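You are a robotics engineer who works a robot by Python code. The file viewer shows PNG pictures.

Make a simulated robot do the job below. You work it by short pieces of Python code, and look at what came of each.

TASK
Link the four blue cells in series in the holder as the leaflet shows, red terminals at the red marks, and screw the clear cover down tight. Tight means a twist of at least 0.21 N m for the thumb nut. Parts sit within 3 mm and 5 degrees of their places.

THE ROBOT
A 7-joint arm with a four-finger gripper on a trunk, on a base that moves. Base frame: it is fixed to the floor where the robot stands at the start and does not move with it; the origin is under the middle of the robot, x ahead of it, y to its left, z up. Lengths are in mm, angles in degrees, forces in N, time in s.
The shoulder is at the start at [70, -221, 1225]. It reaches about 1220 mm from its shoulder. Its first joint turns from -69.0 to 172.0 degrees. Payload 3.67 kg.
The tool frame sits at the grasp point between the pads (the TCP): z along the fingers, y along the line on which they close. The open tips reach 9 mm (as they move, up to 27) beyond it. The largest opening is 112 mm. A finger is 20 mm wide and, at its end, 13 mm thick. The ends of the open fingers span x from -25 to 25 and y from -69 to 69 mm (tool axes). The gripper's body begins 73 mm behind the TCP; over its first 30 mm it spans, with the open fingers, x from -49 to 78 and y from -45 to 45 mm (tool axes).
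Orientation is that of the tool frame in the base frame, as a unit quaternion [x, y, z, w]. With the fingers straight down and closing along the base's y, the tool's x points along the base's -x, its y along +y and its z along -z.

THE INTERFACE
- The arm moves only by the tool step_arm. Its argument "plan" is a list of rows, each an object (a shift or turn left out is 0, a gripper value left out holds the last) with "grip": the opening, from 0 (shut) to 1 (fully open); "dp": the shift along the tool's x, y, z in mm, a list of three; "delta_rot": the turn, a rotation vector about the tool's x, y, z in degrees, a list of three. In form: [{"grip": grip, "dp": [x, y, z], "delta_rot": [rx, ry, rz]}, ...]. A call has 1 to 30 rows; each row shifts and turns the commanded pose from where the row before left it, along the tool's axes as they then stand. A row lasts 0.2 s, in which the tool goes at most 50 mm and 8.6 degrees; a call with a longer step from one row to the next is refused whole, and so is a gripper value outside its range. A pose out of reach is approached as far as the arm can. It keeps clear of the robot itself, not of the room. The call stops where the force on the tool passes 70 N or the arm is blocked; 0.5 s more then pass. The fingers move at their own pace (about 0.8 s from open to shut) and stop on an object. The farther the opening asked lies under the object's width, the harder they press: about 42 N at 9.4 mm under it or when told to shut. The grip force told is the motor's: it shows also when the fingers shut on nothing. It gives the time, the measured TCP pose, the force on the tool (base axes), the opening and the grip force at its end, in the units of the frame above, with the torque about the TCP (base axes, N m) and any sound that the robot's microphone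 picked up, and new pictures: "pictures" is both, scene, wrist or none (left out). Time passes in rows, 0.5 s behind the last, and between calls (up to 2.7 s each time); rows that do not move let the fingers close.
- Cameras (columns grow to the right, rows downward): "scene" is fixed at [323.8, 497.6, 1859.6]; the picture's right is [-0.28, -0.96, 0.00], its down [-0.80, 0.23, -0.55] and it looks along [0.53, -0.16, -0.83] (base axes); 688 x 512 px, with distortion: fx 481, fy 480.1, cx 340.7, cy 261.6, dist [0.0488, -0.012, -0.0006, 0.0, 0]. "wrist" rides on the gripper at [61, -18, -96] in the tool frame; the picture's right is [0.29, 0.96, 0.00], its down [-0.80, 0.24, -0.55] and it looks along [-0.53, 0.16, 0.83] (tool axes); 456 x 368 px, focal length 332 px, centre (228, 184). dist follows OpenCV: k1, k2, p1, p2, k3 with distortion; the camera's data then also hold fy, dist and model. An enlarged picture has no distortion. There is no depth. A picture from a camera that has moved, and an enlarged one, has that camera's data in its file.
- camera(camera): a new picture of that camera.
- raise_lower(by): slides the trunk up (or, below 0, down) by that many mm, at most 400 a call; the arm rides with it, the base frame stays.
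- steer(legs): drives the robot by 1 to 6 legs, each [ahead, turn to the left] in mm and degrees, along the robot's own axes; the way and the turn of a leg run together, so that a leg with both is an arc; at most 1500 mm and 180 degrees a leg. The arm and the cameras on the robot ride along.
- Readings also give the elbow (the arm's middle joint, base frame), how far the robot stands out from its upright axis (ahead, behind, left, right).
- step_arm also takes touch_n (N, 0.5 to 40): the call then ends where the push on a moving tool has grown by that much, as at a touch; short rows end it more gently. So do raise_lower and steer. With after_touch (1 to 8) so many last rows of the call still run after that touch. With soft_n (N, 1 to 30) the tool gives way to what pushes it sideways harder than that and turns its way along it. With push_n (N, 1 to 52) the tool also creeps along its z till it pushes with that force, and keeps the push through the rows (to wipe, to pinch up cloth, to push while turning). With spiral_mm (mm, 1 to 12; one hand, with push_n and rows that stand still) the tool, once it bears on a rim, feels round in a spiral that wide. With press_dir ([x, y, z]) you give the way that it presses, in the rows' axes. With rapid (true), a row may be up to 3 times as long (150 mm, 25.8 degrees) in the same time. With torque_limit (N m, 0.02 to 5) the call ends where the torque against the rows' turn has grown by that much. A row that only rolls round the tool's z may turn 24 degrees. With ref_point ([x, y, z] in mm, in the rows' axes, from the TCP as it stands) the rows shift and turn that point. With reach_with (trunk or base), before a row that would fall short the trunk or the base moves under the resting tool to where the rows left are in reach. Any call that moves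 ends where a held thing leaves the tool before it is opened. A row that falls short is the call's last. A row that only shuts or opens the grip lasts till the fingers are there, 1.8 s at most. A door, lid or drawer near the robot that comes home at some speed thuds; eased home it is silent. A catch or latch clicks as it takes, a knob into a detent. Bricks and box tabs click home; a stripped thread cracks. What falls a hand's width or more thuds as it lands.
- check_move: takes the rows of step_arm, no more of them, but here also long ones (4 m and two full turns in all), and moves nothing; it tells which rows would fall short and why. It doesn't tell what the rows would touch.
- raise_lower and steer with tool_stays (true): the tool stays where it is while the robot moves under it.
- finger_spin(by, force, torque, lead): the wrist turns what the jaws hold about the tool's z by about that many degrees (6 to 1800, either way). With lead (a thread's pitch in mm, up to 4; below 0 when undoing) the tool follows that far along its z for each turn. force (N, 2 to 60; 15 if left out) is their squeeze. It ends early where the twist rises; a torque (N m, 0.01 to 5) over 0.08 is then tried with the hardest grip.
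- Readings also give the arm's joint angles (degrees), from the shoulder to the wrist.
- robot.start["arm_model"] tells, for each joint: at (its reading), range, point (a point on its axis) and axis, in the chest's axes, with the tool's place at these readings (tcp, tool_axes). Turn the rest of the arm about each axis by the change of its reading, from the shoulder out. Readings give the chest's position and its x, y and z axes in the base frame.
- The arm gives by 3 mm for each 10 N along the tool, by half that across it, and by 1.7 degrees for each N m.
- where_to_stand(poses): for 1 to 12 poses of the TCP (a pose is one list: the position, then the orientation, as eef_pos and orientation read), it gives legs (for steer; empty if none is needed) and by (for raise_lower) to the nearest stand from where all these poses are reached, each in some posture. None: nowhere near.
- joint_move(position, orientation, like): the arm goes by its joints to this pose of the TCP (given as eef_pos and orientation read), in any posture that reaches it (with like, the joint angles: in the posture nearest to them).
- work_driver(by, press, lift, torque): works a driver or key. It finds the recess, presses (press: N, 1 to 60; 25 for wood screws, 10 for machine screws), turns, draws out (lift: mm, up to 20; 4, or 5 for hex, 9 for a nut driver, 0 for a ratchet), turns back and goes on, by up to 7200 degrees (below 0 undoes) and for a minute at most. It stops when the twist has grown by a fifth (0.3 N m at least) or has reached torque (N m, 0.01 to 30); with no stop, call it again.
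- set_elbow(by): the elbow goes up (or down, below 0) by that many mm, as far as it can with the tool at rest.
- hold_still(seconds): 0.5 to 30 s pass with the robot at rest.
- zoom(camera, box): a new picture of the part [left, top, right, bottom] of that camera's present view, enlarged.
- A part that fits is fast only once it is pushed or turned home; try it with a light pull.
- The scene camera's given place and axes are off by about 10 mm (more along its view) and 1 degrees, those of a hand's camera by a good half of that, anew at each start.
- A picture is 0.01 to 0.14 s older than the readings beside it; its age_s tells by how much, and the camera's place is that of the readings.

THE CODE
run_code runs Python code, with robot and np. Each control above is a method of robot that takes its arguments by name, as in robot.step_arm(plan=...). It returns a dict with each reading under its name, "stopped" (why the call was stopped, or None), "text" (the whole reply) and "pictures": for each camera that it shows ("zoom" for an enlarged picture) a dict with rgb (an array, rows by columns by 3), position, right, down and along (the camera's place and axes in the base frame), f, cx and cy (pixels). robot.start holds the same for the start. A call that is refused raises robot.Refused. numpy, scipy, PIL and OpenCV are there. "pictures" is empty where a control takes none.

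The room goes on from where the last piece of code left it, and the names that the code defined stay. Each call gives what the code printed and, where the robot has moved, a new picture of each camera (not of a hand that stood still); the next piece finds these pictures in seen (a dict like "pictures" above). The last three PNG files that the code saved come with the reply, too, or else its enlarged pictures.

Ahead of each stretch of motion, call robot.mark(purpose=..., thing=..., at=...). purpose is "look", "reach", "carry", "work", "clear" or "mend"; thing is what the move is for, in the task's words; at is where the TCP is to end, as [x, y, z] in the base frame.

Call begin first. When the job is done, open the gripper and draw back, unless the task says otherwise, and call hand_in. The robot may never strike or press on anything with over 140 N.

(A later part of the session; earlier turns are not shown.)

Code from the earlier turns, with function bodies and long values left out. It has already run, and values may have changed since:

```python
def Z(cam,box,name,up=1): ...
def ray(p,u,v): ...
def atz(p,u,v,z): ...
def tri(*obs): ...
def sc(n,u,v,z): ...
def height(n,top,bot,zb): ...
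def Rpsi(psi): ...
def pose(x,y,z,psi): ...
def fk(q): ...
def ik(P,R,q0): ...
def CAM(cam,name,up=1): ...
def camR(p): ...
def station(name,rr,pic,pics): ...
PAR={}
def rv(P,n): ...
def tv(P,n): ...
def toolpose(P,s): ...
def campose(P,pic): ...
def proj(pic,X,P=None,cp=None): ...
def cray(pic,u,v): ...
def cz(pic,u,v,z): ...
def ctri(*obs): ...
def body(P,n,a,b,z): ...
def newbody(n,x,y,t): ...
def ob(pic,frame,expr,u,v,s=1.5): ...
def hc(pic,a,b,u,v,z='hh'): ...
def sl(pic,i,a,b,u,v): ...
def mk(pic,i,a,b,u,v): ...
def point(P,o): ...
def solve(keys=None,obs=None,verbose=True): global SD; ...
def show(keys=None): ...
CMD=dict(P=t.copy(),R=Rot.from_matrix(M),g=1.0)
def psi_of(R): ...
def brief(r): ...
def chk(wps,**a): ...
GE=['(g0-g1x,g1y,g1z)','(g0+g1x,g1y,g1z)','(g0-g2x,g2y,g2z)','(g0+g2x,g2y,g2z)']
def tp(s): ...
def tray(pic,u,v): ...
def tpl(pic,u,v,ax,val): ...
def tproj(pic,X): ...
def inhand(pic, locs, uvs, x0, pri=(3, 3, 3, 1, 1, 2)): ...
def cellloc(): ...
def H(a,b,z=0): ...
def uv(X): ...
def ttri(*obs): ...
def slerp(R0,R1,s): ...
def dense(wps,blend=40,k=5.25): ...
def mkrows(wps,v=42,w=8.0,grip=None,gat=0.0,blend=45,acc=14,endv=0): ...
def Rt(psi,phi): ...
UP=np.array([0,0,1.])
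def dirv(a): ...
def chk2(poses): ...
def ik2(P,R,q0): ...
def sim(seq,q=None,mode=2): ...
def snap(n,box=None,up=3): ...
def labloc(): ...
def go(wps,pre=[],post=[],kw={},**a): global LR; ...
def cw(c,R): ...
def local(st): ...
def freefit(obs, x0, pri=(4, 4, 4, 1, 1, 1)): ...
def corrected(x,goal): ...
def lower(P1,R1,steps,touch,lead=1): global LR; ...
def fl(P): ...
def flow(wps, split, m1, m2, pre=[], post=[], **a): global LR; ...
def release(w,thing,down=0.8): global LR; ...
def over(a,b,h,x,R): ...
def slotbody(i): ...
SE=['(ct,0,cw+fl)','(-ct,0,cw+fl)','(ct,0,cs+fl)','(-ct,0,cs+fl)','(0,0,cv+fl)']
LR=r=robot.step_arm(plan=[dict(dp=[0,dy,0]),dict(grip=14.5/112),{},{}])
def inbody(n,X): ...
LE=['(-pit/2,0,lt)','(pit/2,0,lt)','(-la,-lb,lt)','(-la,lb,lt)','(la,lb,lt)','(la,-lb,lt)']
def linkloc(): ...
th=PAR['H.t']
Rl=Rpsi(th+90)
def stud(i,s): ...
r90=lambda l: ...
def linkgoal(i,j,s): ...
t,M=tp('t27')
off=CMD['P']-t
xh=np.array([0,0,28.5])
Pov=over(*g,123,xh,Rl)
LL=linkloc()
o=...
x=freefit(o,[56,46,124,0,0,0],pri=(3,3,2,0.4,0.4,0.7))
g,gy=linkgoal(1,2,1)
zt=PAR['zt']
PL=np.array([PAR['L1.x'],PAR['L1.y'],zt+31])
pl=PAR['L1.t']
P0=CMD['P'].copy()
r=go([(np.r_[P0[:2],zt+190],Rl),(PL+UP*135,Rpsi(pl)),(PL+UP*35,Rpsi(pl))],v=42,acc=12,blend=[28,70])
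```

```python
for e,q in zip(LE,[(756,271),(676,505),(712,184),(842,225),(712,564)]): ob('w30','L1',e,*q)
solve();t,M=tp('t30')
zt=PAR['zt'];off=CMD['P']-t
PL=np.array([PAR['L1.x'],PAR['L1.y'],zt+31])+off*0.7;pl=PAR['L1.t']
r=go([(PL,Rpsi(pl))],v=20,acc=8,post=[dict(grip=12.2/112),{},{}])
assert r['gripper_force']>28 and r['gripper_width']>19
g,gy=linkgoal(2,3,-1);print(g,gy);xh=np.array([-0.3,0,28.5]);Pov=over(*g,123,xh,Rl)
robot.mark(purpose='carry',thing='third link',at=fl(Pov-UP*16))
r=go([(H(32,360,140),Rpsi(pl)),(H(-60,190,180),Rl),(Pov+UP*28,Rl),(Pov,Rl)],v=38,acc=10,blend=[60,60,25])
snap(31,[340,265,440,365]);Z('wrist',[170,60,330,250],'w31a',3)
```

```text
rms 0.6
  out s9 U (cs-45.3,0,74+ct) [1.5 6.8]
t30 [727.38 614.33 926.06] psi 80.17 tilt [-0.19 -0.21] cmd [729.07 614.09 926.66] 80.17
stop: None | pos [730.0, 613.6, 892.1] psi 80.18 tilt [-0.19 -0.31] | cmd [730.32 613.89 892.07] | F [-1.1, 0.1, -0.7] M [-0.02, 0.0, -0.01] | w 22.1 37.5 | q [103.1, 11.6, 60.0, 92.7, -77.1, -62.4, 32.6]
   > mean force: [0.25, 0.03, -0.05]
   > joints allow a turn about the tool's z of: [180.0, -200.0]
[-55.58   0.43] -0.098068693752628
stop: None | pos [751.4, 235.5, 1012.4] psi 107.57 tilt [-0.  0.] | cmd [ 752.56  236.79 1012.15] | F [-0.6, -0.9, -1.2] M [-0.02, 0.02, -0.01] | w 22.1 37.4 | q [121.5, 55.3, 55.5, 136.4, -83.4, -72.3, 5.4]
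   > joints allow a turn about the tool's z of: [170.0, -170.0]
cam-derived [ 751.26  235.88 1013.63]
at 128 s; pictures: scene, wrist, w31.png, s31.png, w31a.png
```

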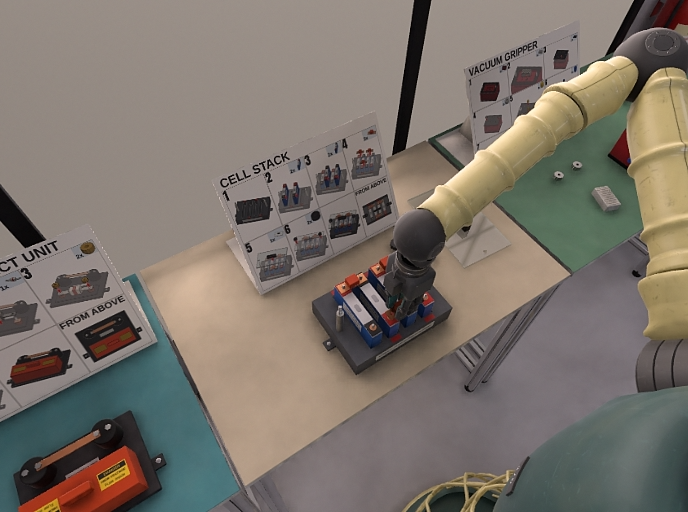

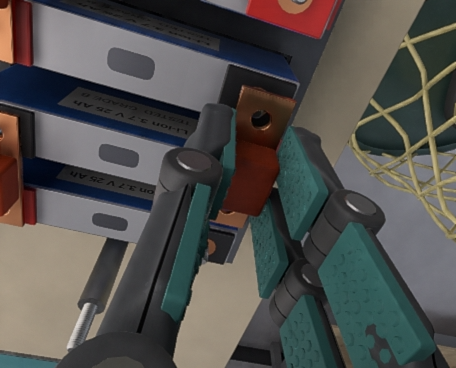

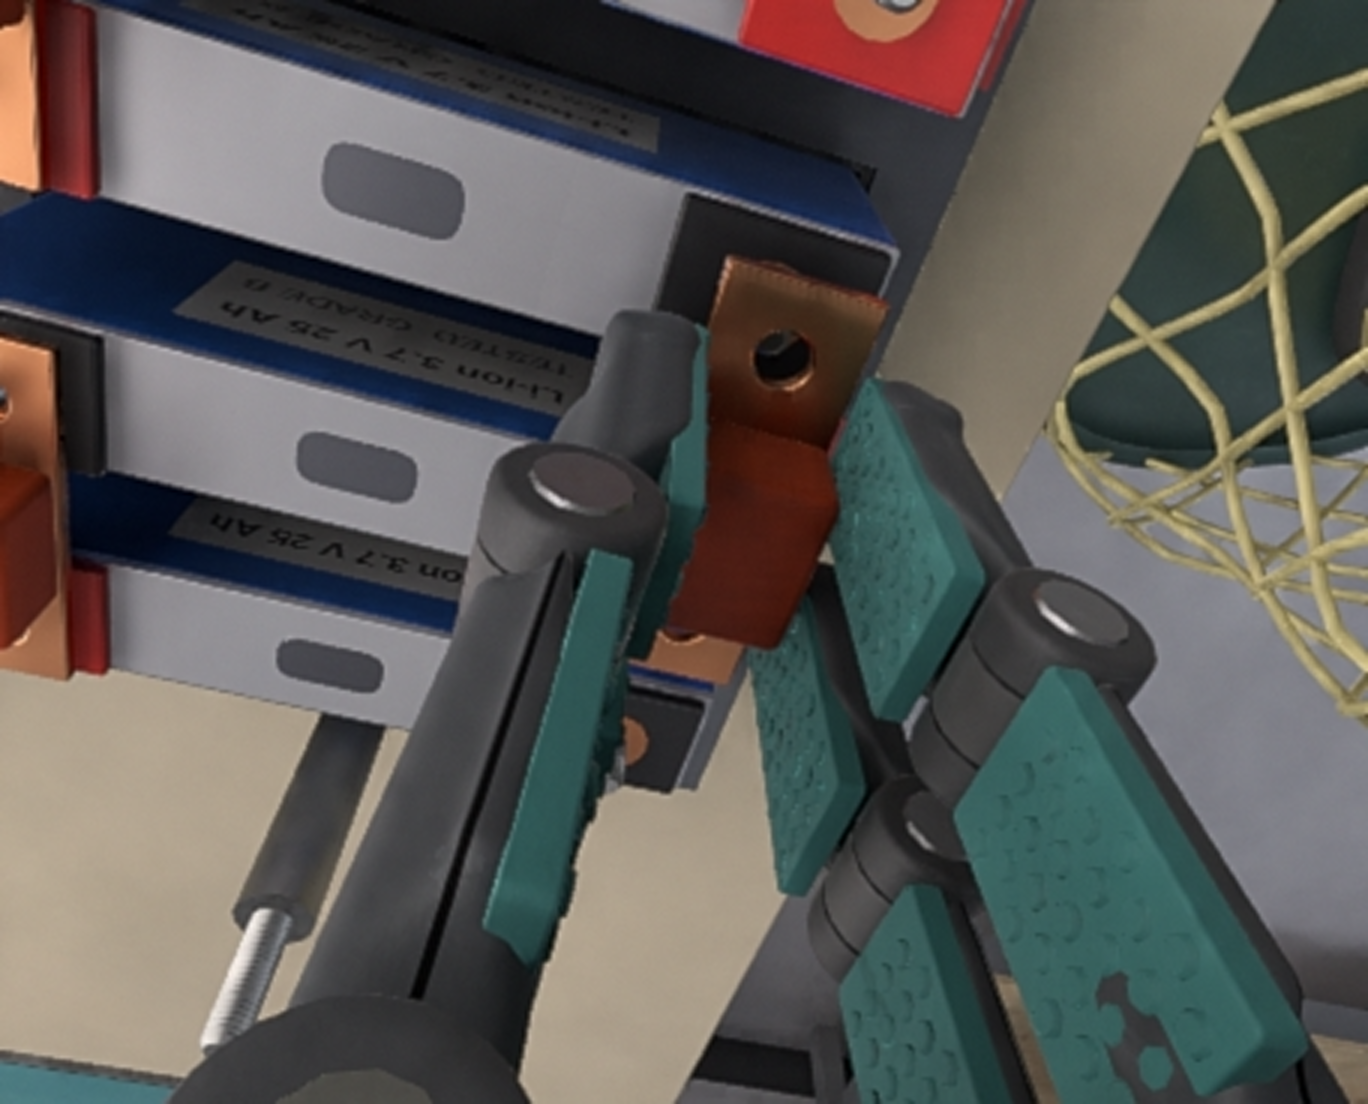

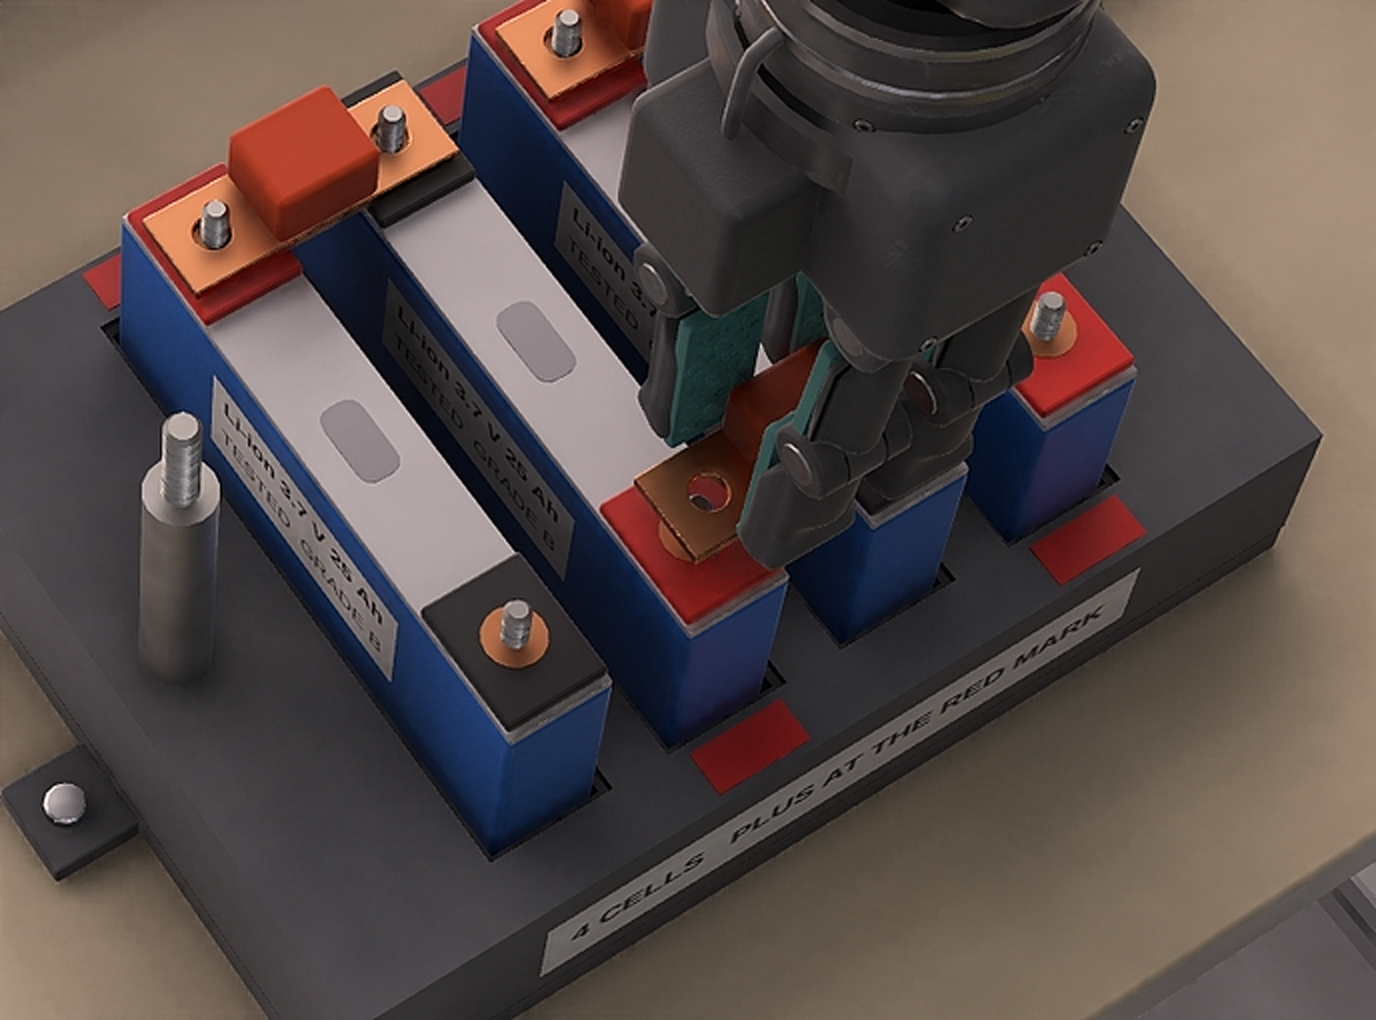

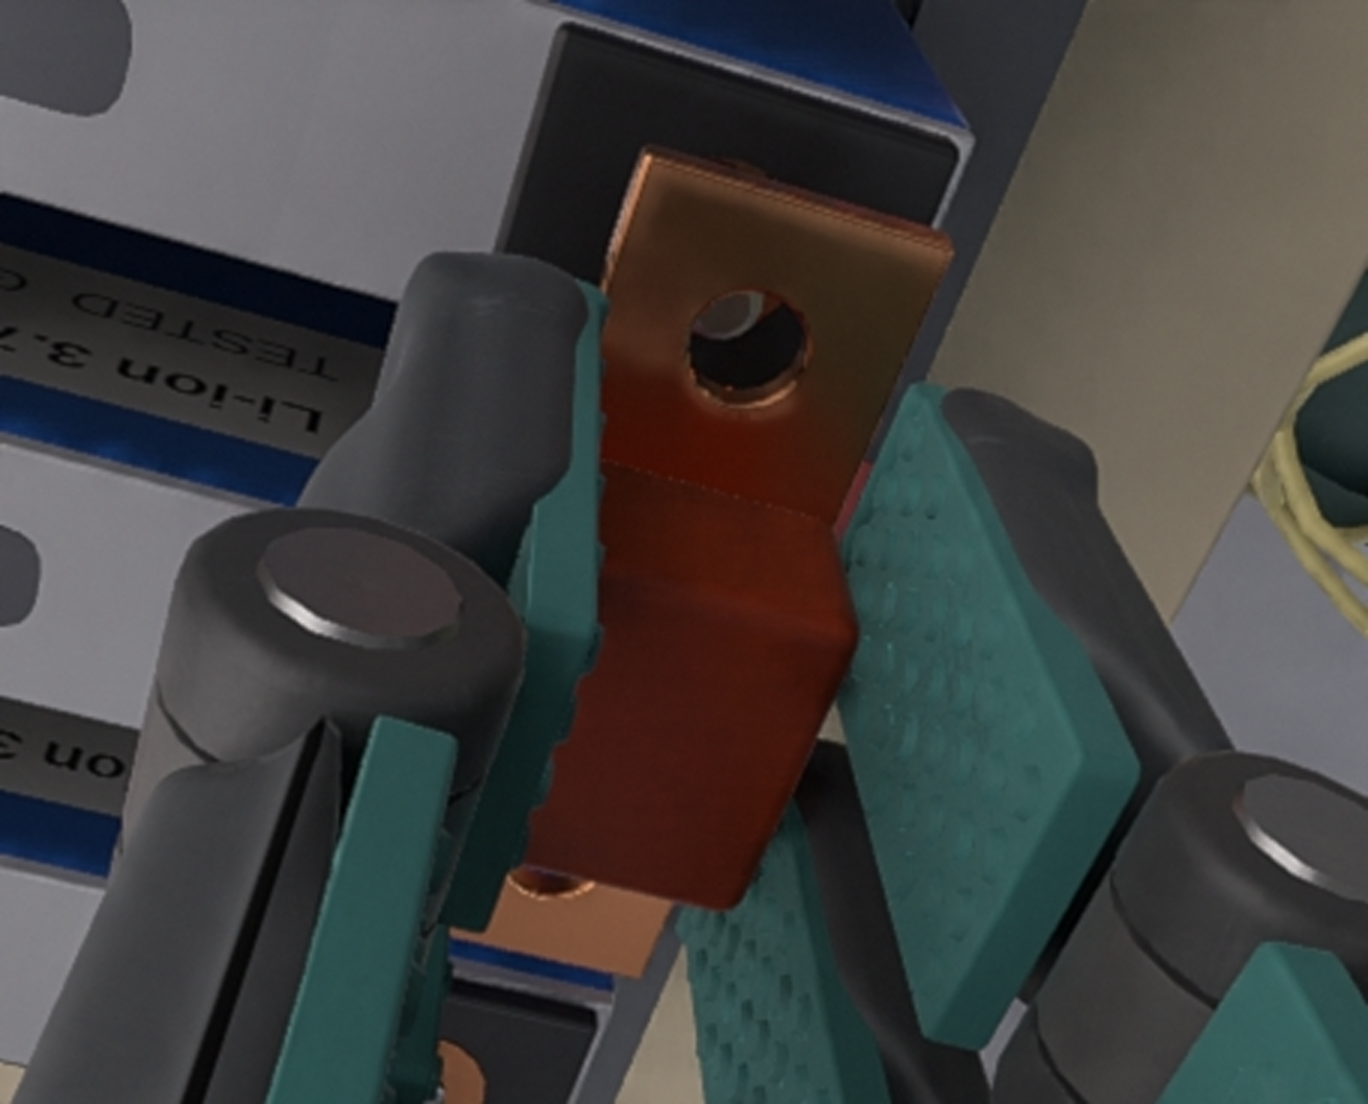

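```python
ob('w31','S3',SE[4],393,191,s=2);ob('w31','S2',SE[4],356,467);ob('w31','S1',SE[4],330,666);ob('w31a','S3',SE[3],719,312,s=3);ob('w31','H','(0,pb,psh)',272,919,s=2)
for e,q in zip(GE,[(963,223),(1135,125),(928,345),(1094,248)]): ob('s31','T',e,*q)
solve();tp('t31')
LL=linkloc()
o=[('w31',r90(LL[i]),q,1.5) for i,q in zip((0,2,3,4),[(784,360),(730,258),(888,306),(728,683)])]+[('s31',r90(LL[1]),(710,491),1.5),('s31',r90(LL[5]),(634,479),2),('s31',r90(LL[4]),(697,557),2)]
x=freefit(o,[-56,0,124,0,0,0],pri=(3,3,2,0.4,0.4,0.7))
g,gy=linkgoal(2,3,-1);print(g,gy)
if np.abs(x[:2]-g).max()<2.5:
    x[3:5]*=0.5;x[5]-=gy
    P1,R1_=corrected(x,[*g,121])
    r=lower(P1,R1_,[2.5,2.5,3,3,2,1.5,1.5,1.5,1.5],5)
    snap(32,[340,265,440,365],up=2)
```

```text
rms 0.6
  out s9 U (cs-45.3,0,74+ct) [1.5 6.8]
t31 [ 751.46  235.63 1012.53] psi 107.59 tilt [-0.01  0.02] cmd [ 752.56  236.79 1012.15] 107.85
pose a,b,h,ra,rb,rz [-56.87  -0.39 122.77  -0.34  -0.05  -0.07] sd [0.11 0.13 0.28 0.33 0.39 0.19] 
 res [-1.1 -1.1  0.3  0.1  0.7 -0.1 -0.   1.1 -0.7  0.7  0.4 -0.7  0.2  0.4]
[-55.56   0.41] -0.11321571704245485
stop: stopped in row 9: the force on the tool changed by as much as was asked; the commanded pose now lies on the row's line, as far along as the tool got | pos [751.3, 236.8, 996.0] psi 107.57 tilt [-0.  0.] | cmd [753.6  237.89 996.  ] | F [0.5, -0.8, 0.5] M [0.01, 0.01, -0.02] | w 22.1 38.0 | q [119.5, 55.1, 55.3, 136.2, -85.4, -71.5, 5.9]
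   > joints allow a turn about the tool's z of: [170.0, -170.0]
   > stopped in row 9: the force on the tool changed by as much as was asked; the commanded pose now lies on the row's line, as far along as the tool got
cam-derived [752.18 238.1  996.78]
at 131 s; pictures: scene, wrist, w32.png, s32.png
```

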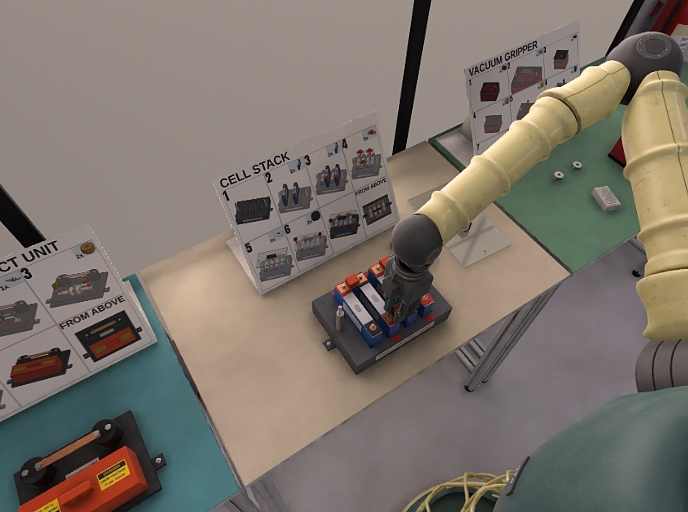

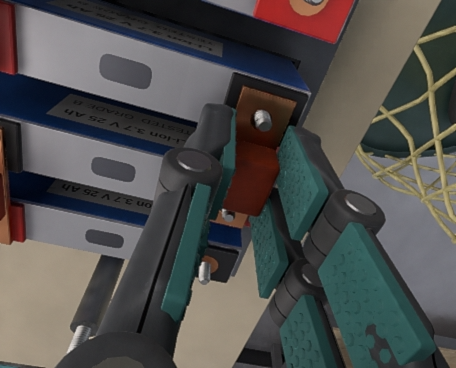

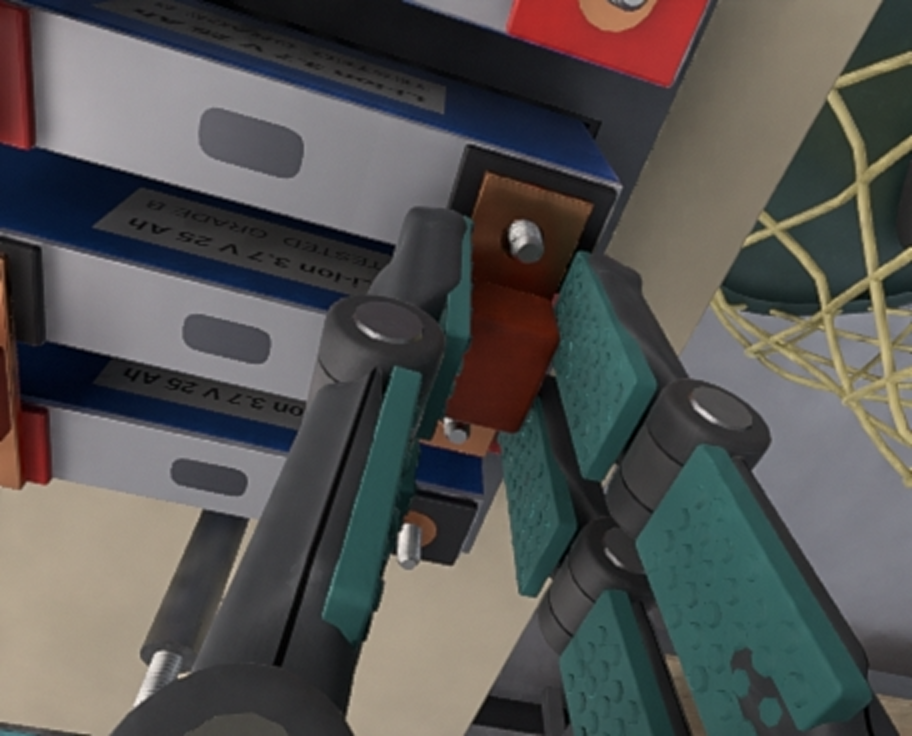

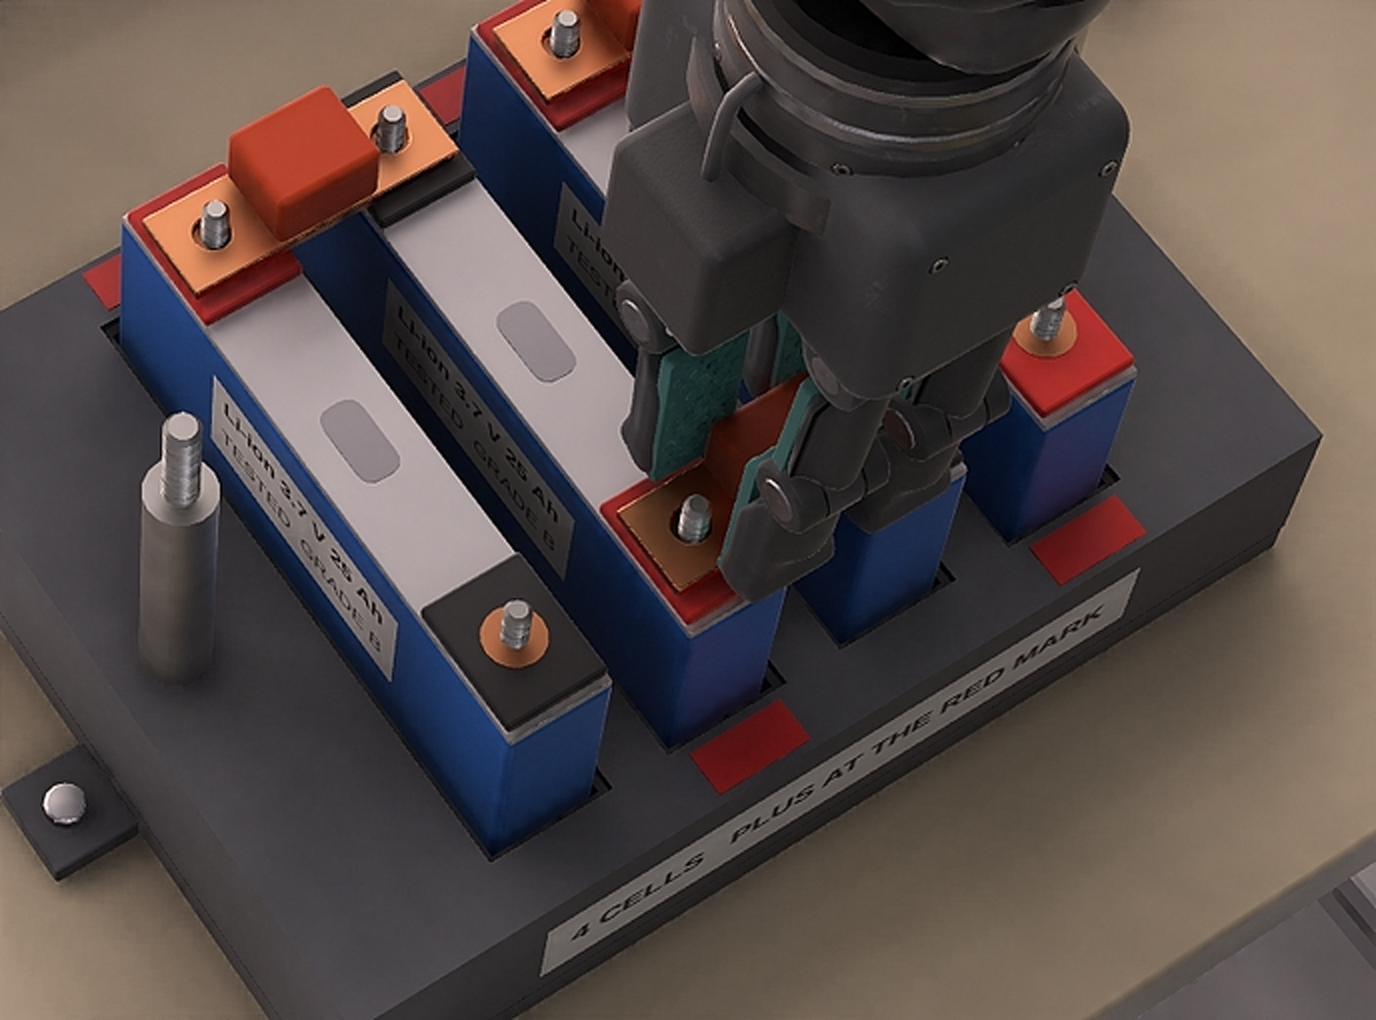

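```python
print([inbody('K',ctri(('s_cov',*a),('w_cov',*b))[0]) for a,b in [((402,258),(387,387)),((314,163),(389,569)),((291,172),(443,570)),((369,301),(448,317))]])
release(36,'third link',0)
zt=PAR['zt'];PK=np.array([PAR['K.x'],PAR['K.y'],zt+36.5]);pk=PAR['K.t']
robot.mark(purpose='reach',thing='clear cover',at=fl(PK))
P0=CMD['P'].copy()
r=go([(np.r_[P0[:2],zt+203],Rl),(PK+UP*150,Rpsi(pk+12)),(PK+UP*85,Rpsi(pk))],v=42,acc=12,blend=[30,50],grip=34,gat=0.4)
snap(33,[400,160,520,275]);Z('scene',[320,240,450,370],'s33b',2)
```

```text
[array([-39.27,  -7.46,  37.37]), array([38.03, -7.69, 36.32]), array([38.13,  8.25, 36.71]), array([-40.59,   8.1 ,  10.58])]
stop: None | pos [751.5, 237.4, 996.0] psi 107.50 tilt [-0.04 -0.25] | cmd [753.6  237.89 996.  ] | F [0.8, 0.3, -0.2] M [-0.01, 0.0, 0.02] | w 36.1 0.1 | q [119.5, 55.1, 55.3, 136.3, -85.5, -71.4, 6.0]
   > mean force: [-0.12, 0.25, 0.42]
   > joints allow a turn about the tool's z of: [170.0, -170.0]
stop: None | pos [1019.9, -31.7, 981.2] psi 14.70 tilt [-0.24  0.08] | cmd [1020.94  -32.12  982.16] | F [0.1, 0.6, 0.0] M [-0.04, -0.02, -0.02] | w 33.4 0.0 | q [130.9, 90.5, 46.4, 114.8, -91.2, -87.6, 47.8]
   > joints allow a turn about the tool's z of: [120.0, -220.0]
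cam-derived [1019.65  -32.53  982.13]
at 135 s; pictures: scene, wrist, w33.png, s33.png, s33b.png
```

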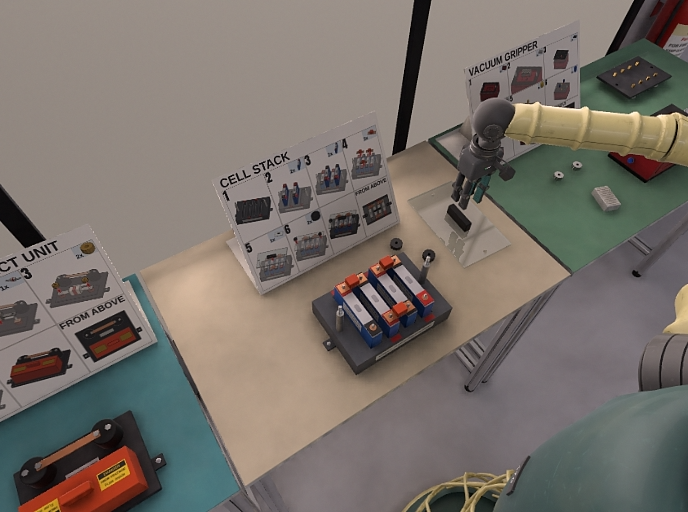

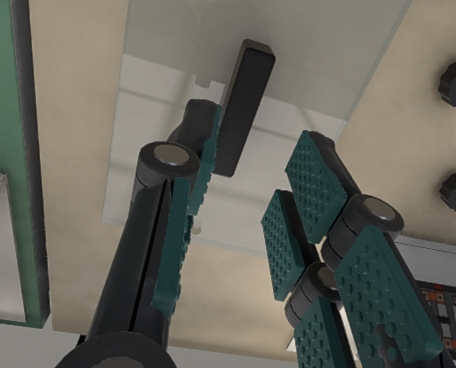

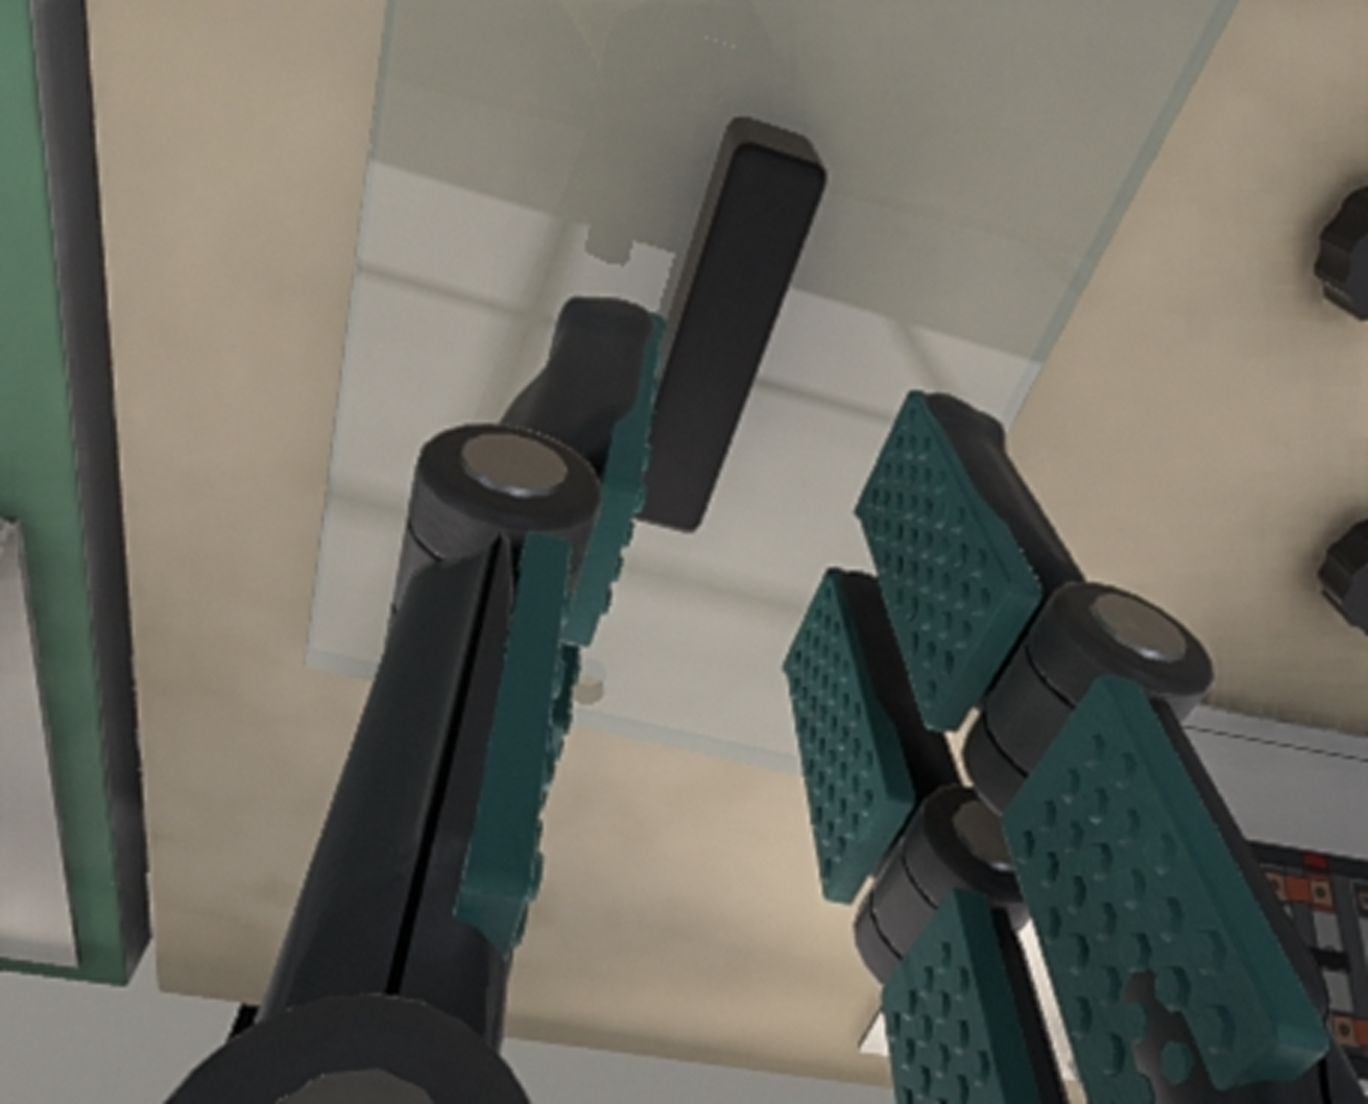

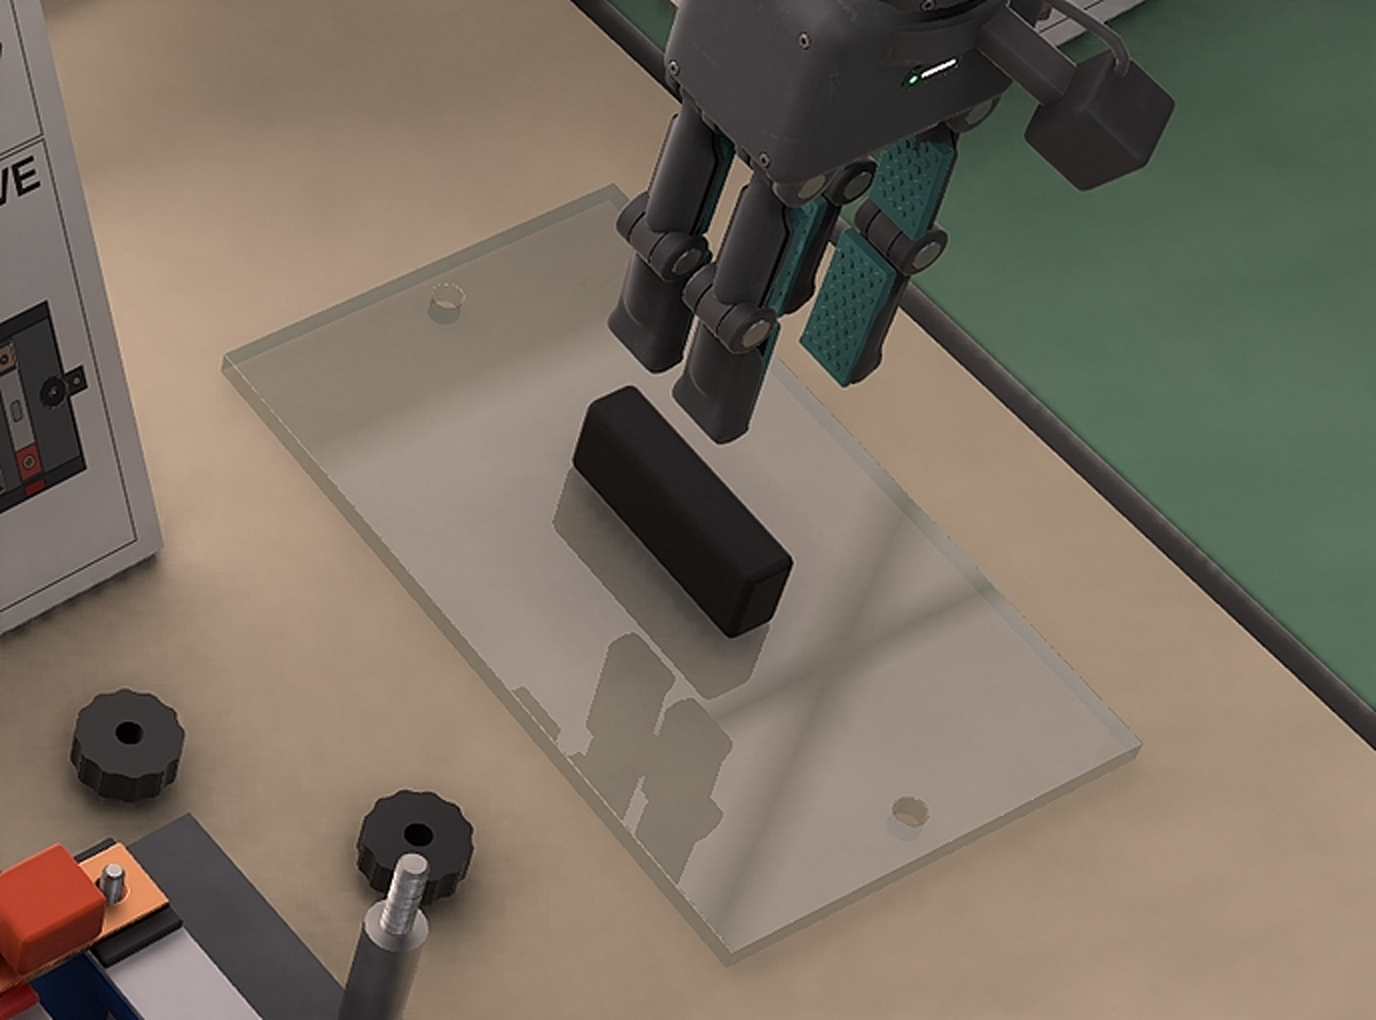

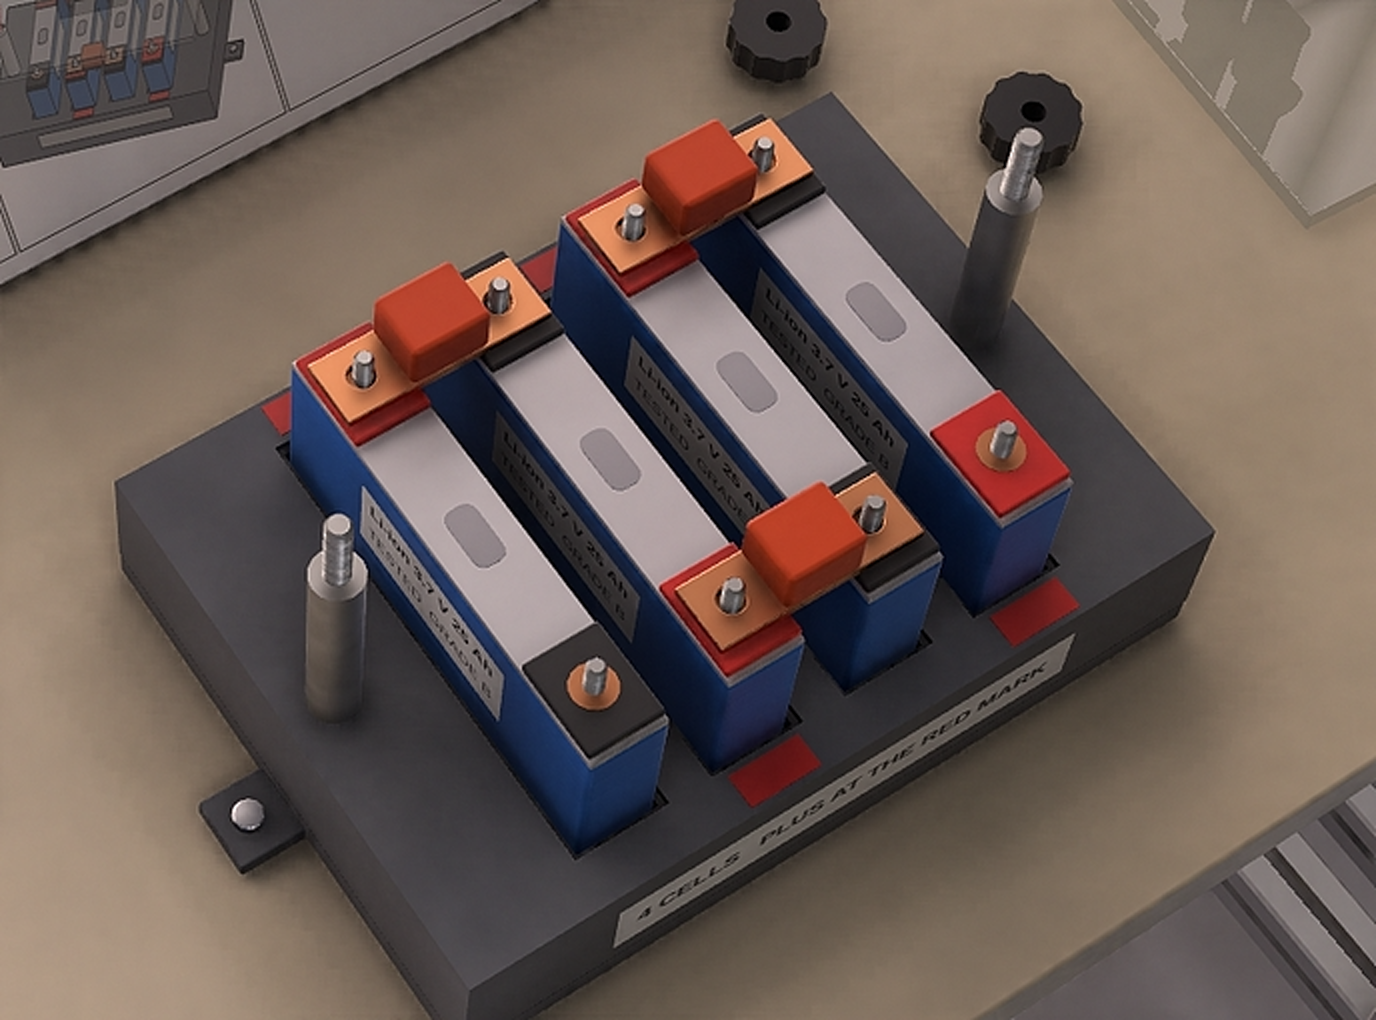

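```python
for e,q in [('(pb,0,kt)',(448,296)),('(-pb,0,kt)',(910,811)),('(pb,0,0)',(445,310)),('(-pb,0,0)',(904,825)),('(ka,kb,kt)',(222,357)),('(ka,kb,0)',(220,372)),('(-ka,kb,kt)',(732,953)),('(-ka,kb,0)',(726,967)),('(-ka,-kb,kt)',(1143,742)),('(ka,-kb,kt)',(614,183))]: ob('s33','K',e,*q)
ob('w33','K','(ka,-kb,kt)',303,667,s=2);ob('w33','K','(pb,0,kt)',585,692,s=2)
PAR.update(kha=39.5,khb=7.6,khh=37.)
for e,q in [('(-kha,khb,khh)',(826,173)),('(kha,khb,khh)',(696,532)),('(-kha,-khb,khh)',(739,143))]: ob('w33','K',e,*q,s=2)
for e,q in [('(-kha,-khb,khh)',(793,558)),('(kha,-khb,khh)',(633,385)),('(kha,khb,khh)',(589,403))]: ob('s33','K',e,*q,s=2)
for e,q in zip(GE[1:],[(805,41),(673,69),(765,160)]): ob('s33','T',e,*q)
solve();t,M=tp('t33');show(['K.x','K.y','K.t','kt','kha','khb','khh','ka','kb','pb']);print('hole',np.linalg.norm(cz('w23',1182,101,zt+7)-cz('w23',1249,101,zt+7)),LR['elbow'])
zt=PAR['zt'];off=CMD['P']-t
PK=np.array([PAR['K.x'],PAR['K.y'],zt+38])+off*0.7;pk=PAR['K.t']
r=go([(PK,Rpsi(pk))],v=28,acc=9,post=[dict(grip=5/112),{},{}])
snap(34,[400,160,520,275])
```

```text
rms 0.61
  out s9 U (cs-45.3,0,74+ct) [1.6 7. ]
t33 [1019.42  -32.65  981.65] psi 14.78 tilt [-0.37  0.16] cmd [1020.94  -32.12  982.16] 14.63
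K.x=1021.04±0.34; K.y=-32.01±0.33; K.t=14.70±0.06; kt=6.77±0.33; kha=38.79±0.23; khb=8.10±0.20; khh=35.86±0.56; ka=127.82±0.18; kb=76.03±0.16; pb=113.97±0.10
hole 10.276480417914236 [767.0, -441.2, 1224.0]
stop: None | pos [1019.8, -32.8, 899.4] psi 14.70 tilt [-0.24  0.08] | cmd [1022.1   -31.63  898.94] | F [-0.2, -0.1, -0.4] M [-0.09, -0.15, 0.0] | w 17.9 42.1 | q [125.9, 88.6, 40.9, 113.2, -94.2, -77.4, 48.0]
   > mean force: [-0.19, 0.4, 0.59]
   > joints allow a turn about the tool's z of: [120.0, -220.0]
cam-derived [1020.38  -32.54  898.53]
at 138 s; pictures: scene, wrist, w34.png, s34.png
```

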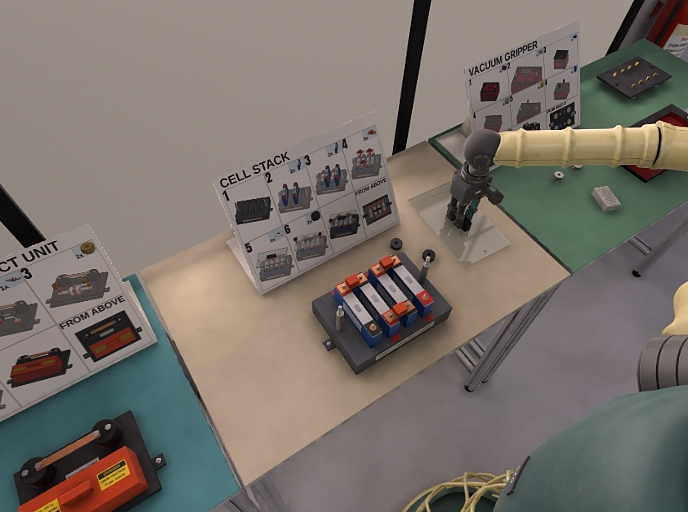

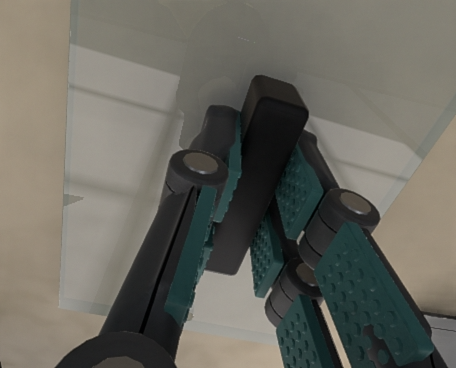

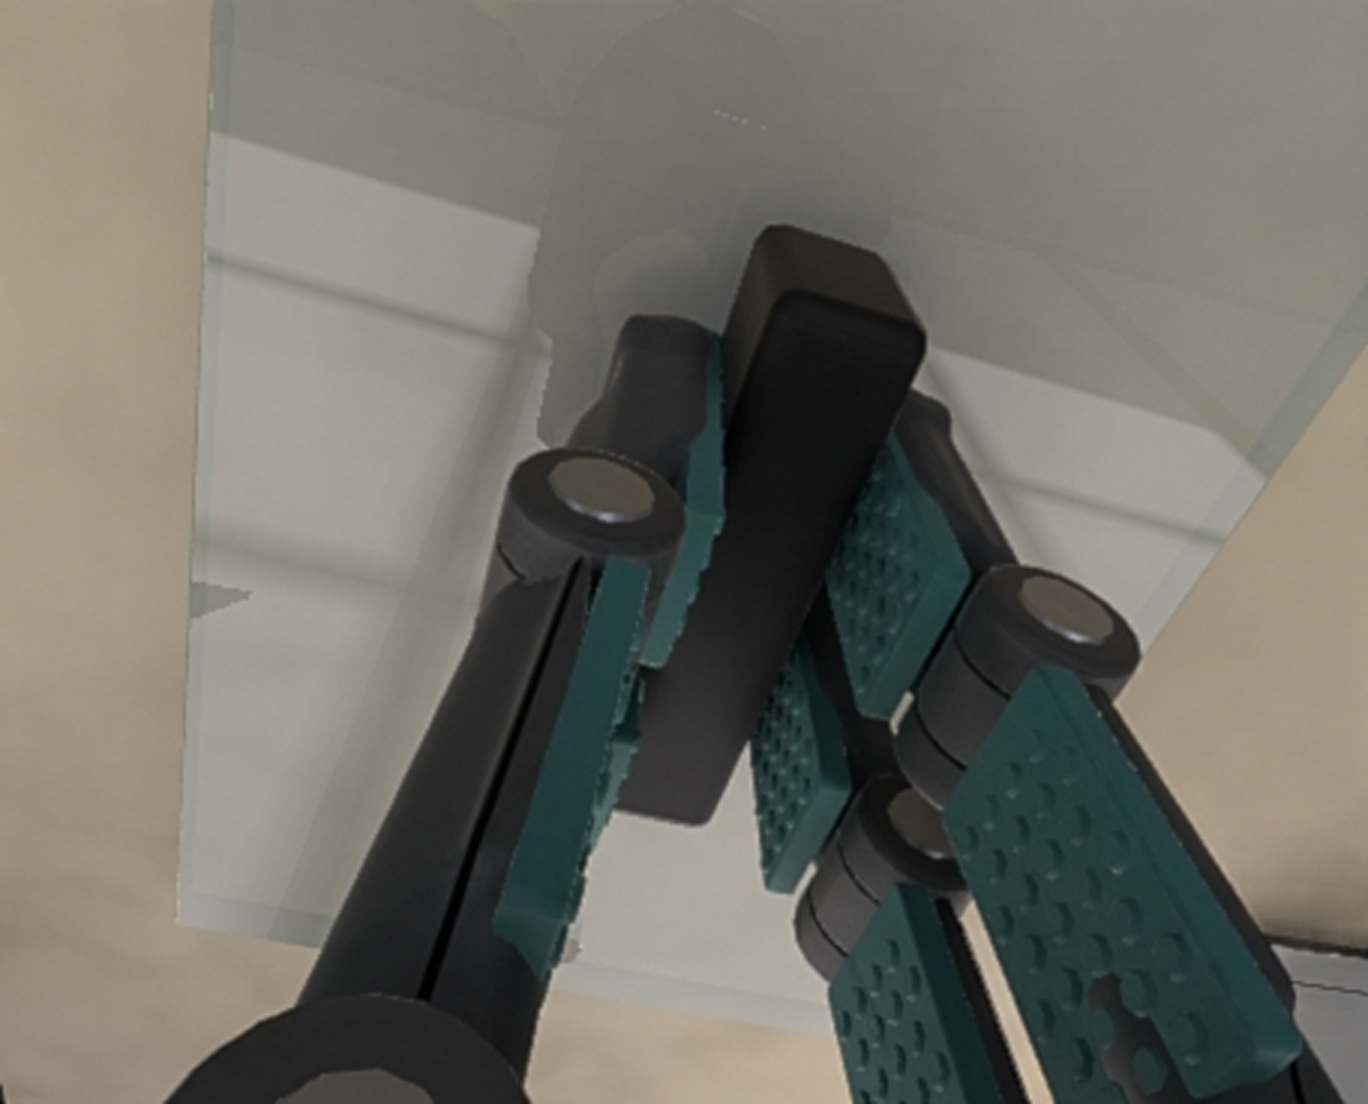

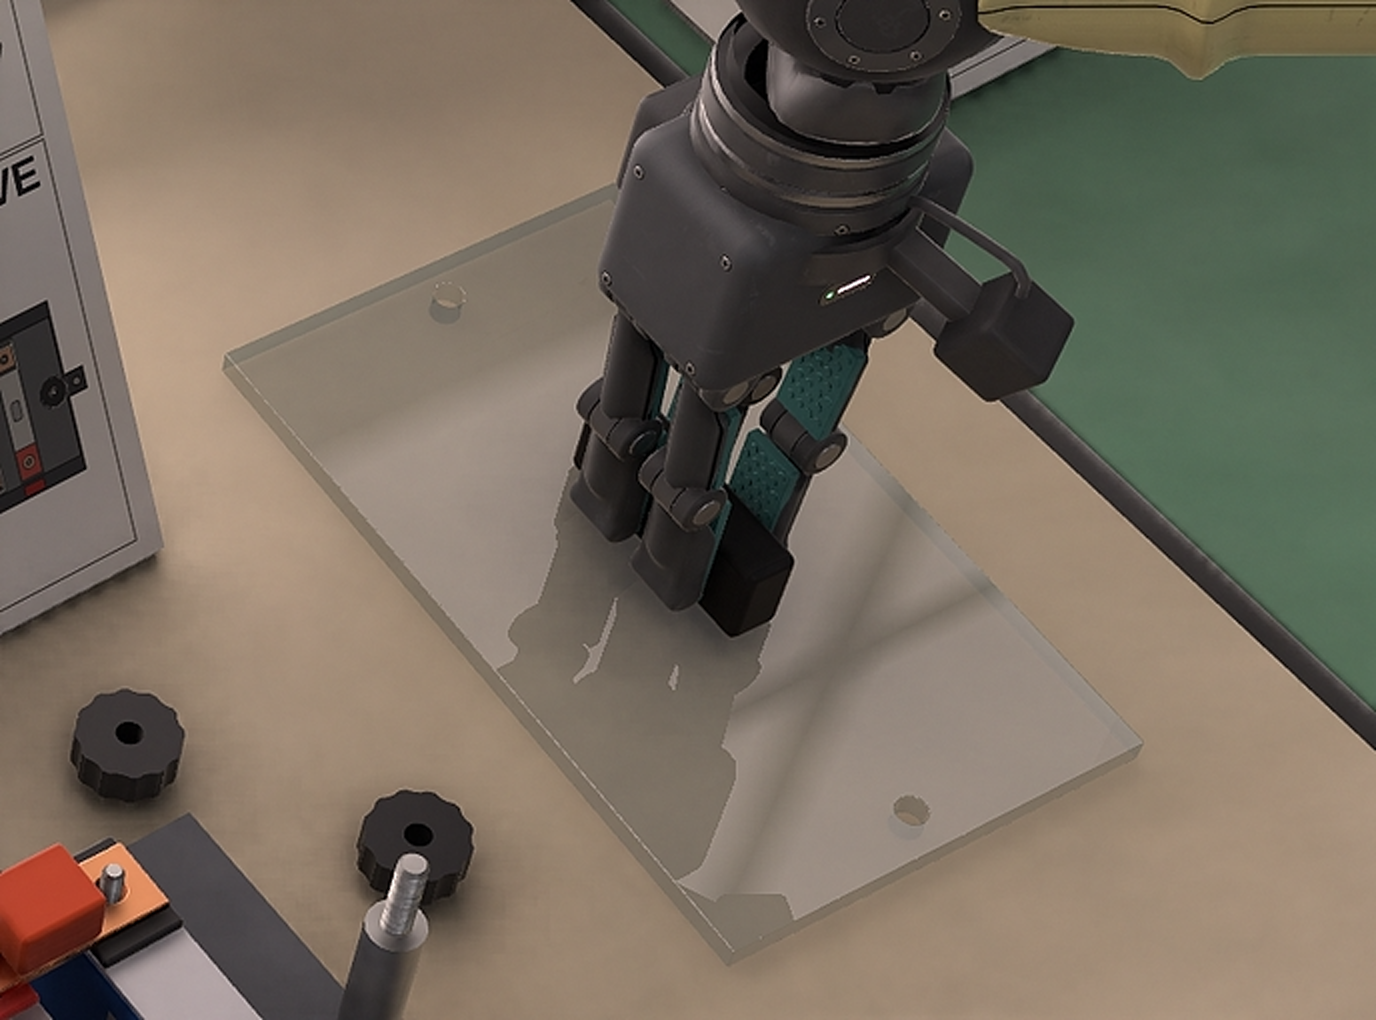

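```python
Pov=over(0,0,157,np.array([-0.9,0,38.3]),Rl)+np.array([0.9,0.8,0])
robot.mark(purpose='carry',thing='clear cover',at=fl(Pov-UP*32))
Rk=Rpsi(th+90.2)
r=go([(H(112,-337,208),Rpsi(pk+3)),(Pov+UP*22,Rk),(Pov,Rk)],v=36,w=7,acc=8,blend=[65,35])
snap(35,[315,225,455,365]);Z('scene',[305,280,385,350],'s35b',2);Z('scene',[385,225,465,295],'s35c',2)
```

```text
stop: None | pos [805.5, 253.4, 1056.7] psi 107.82 tilt [-0.14 -0.19] | cmd [ 806.71  253.66 1055.88] | F [0.0, 0.5, -4.2] M [-0.01, 0.0, 0.01] | w 17.9 42.2 | q [123.3, 56.0, 58.1, 129.3, -78.0, -76.2, -3.0]
   > joints allow a turn about the tool's z of: [270.0, -170.0]
cam-derived [ 805.36  254.23 1057.37]
at 142 s; pictures: scene, wrist, s35.png, s35b.png, s35c.png
```

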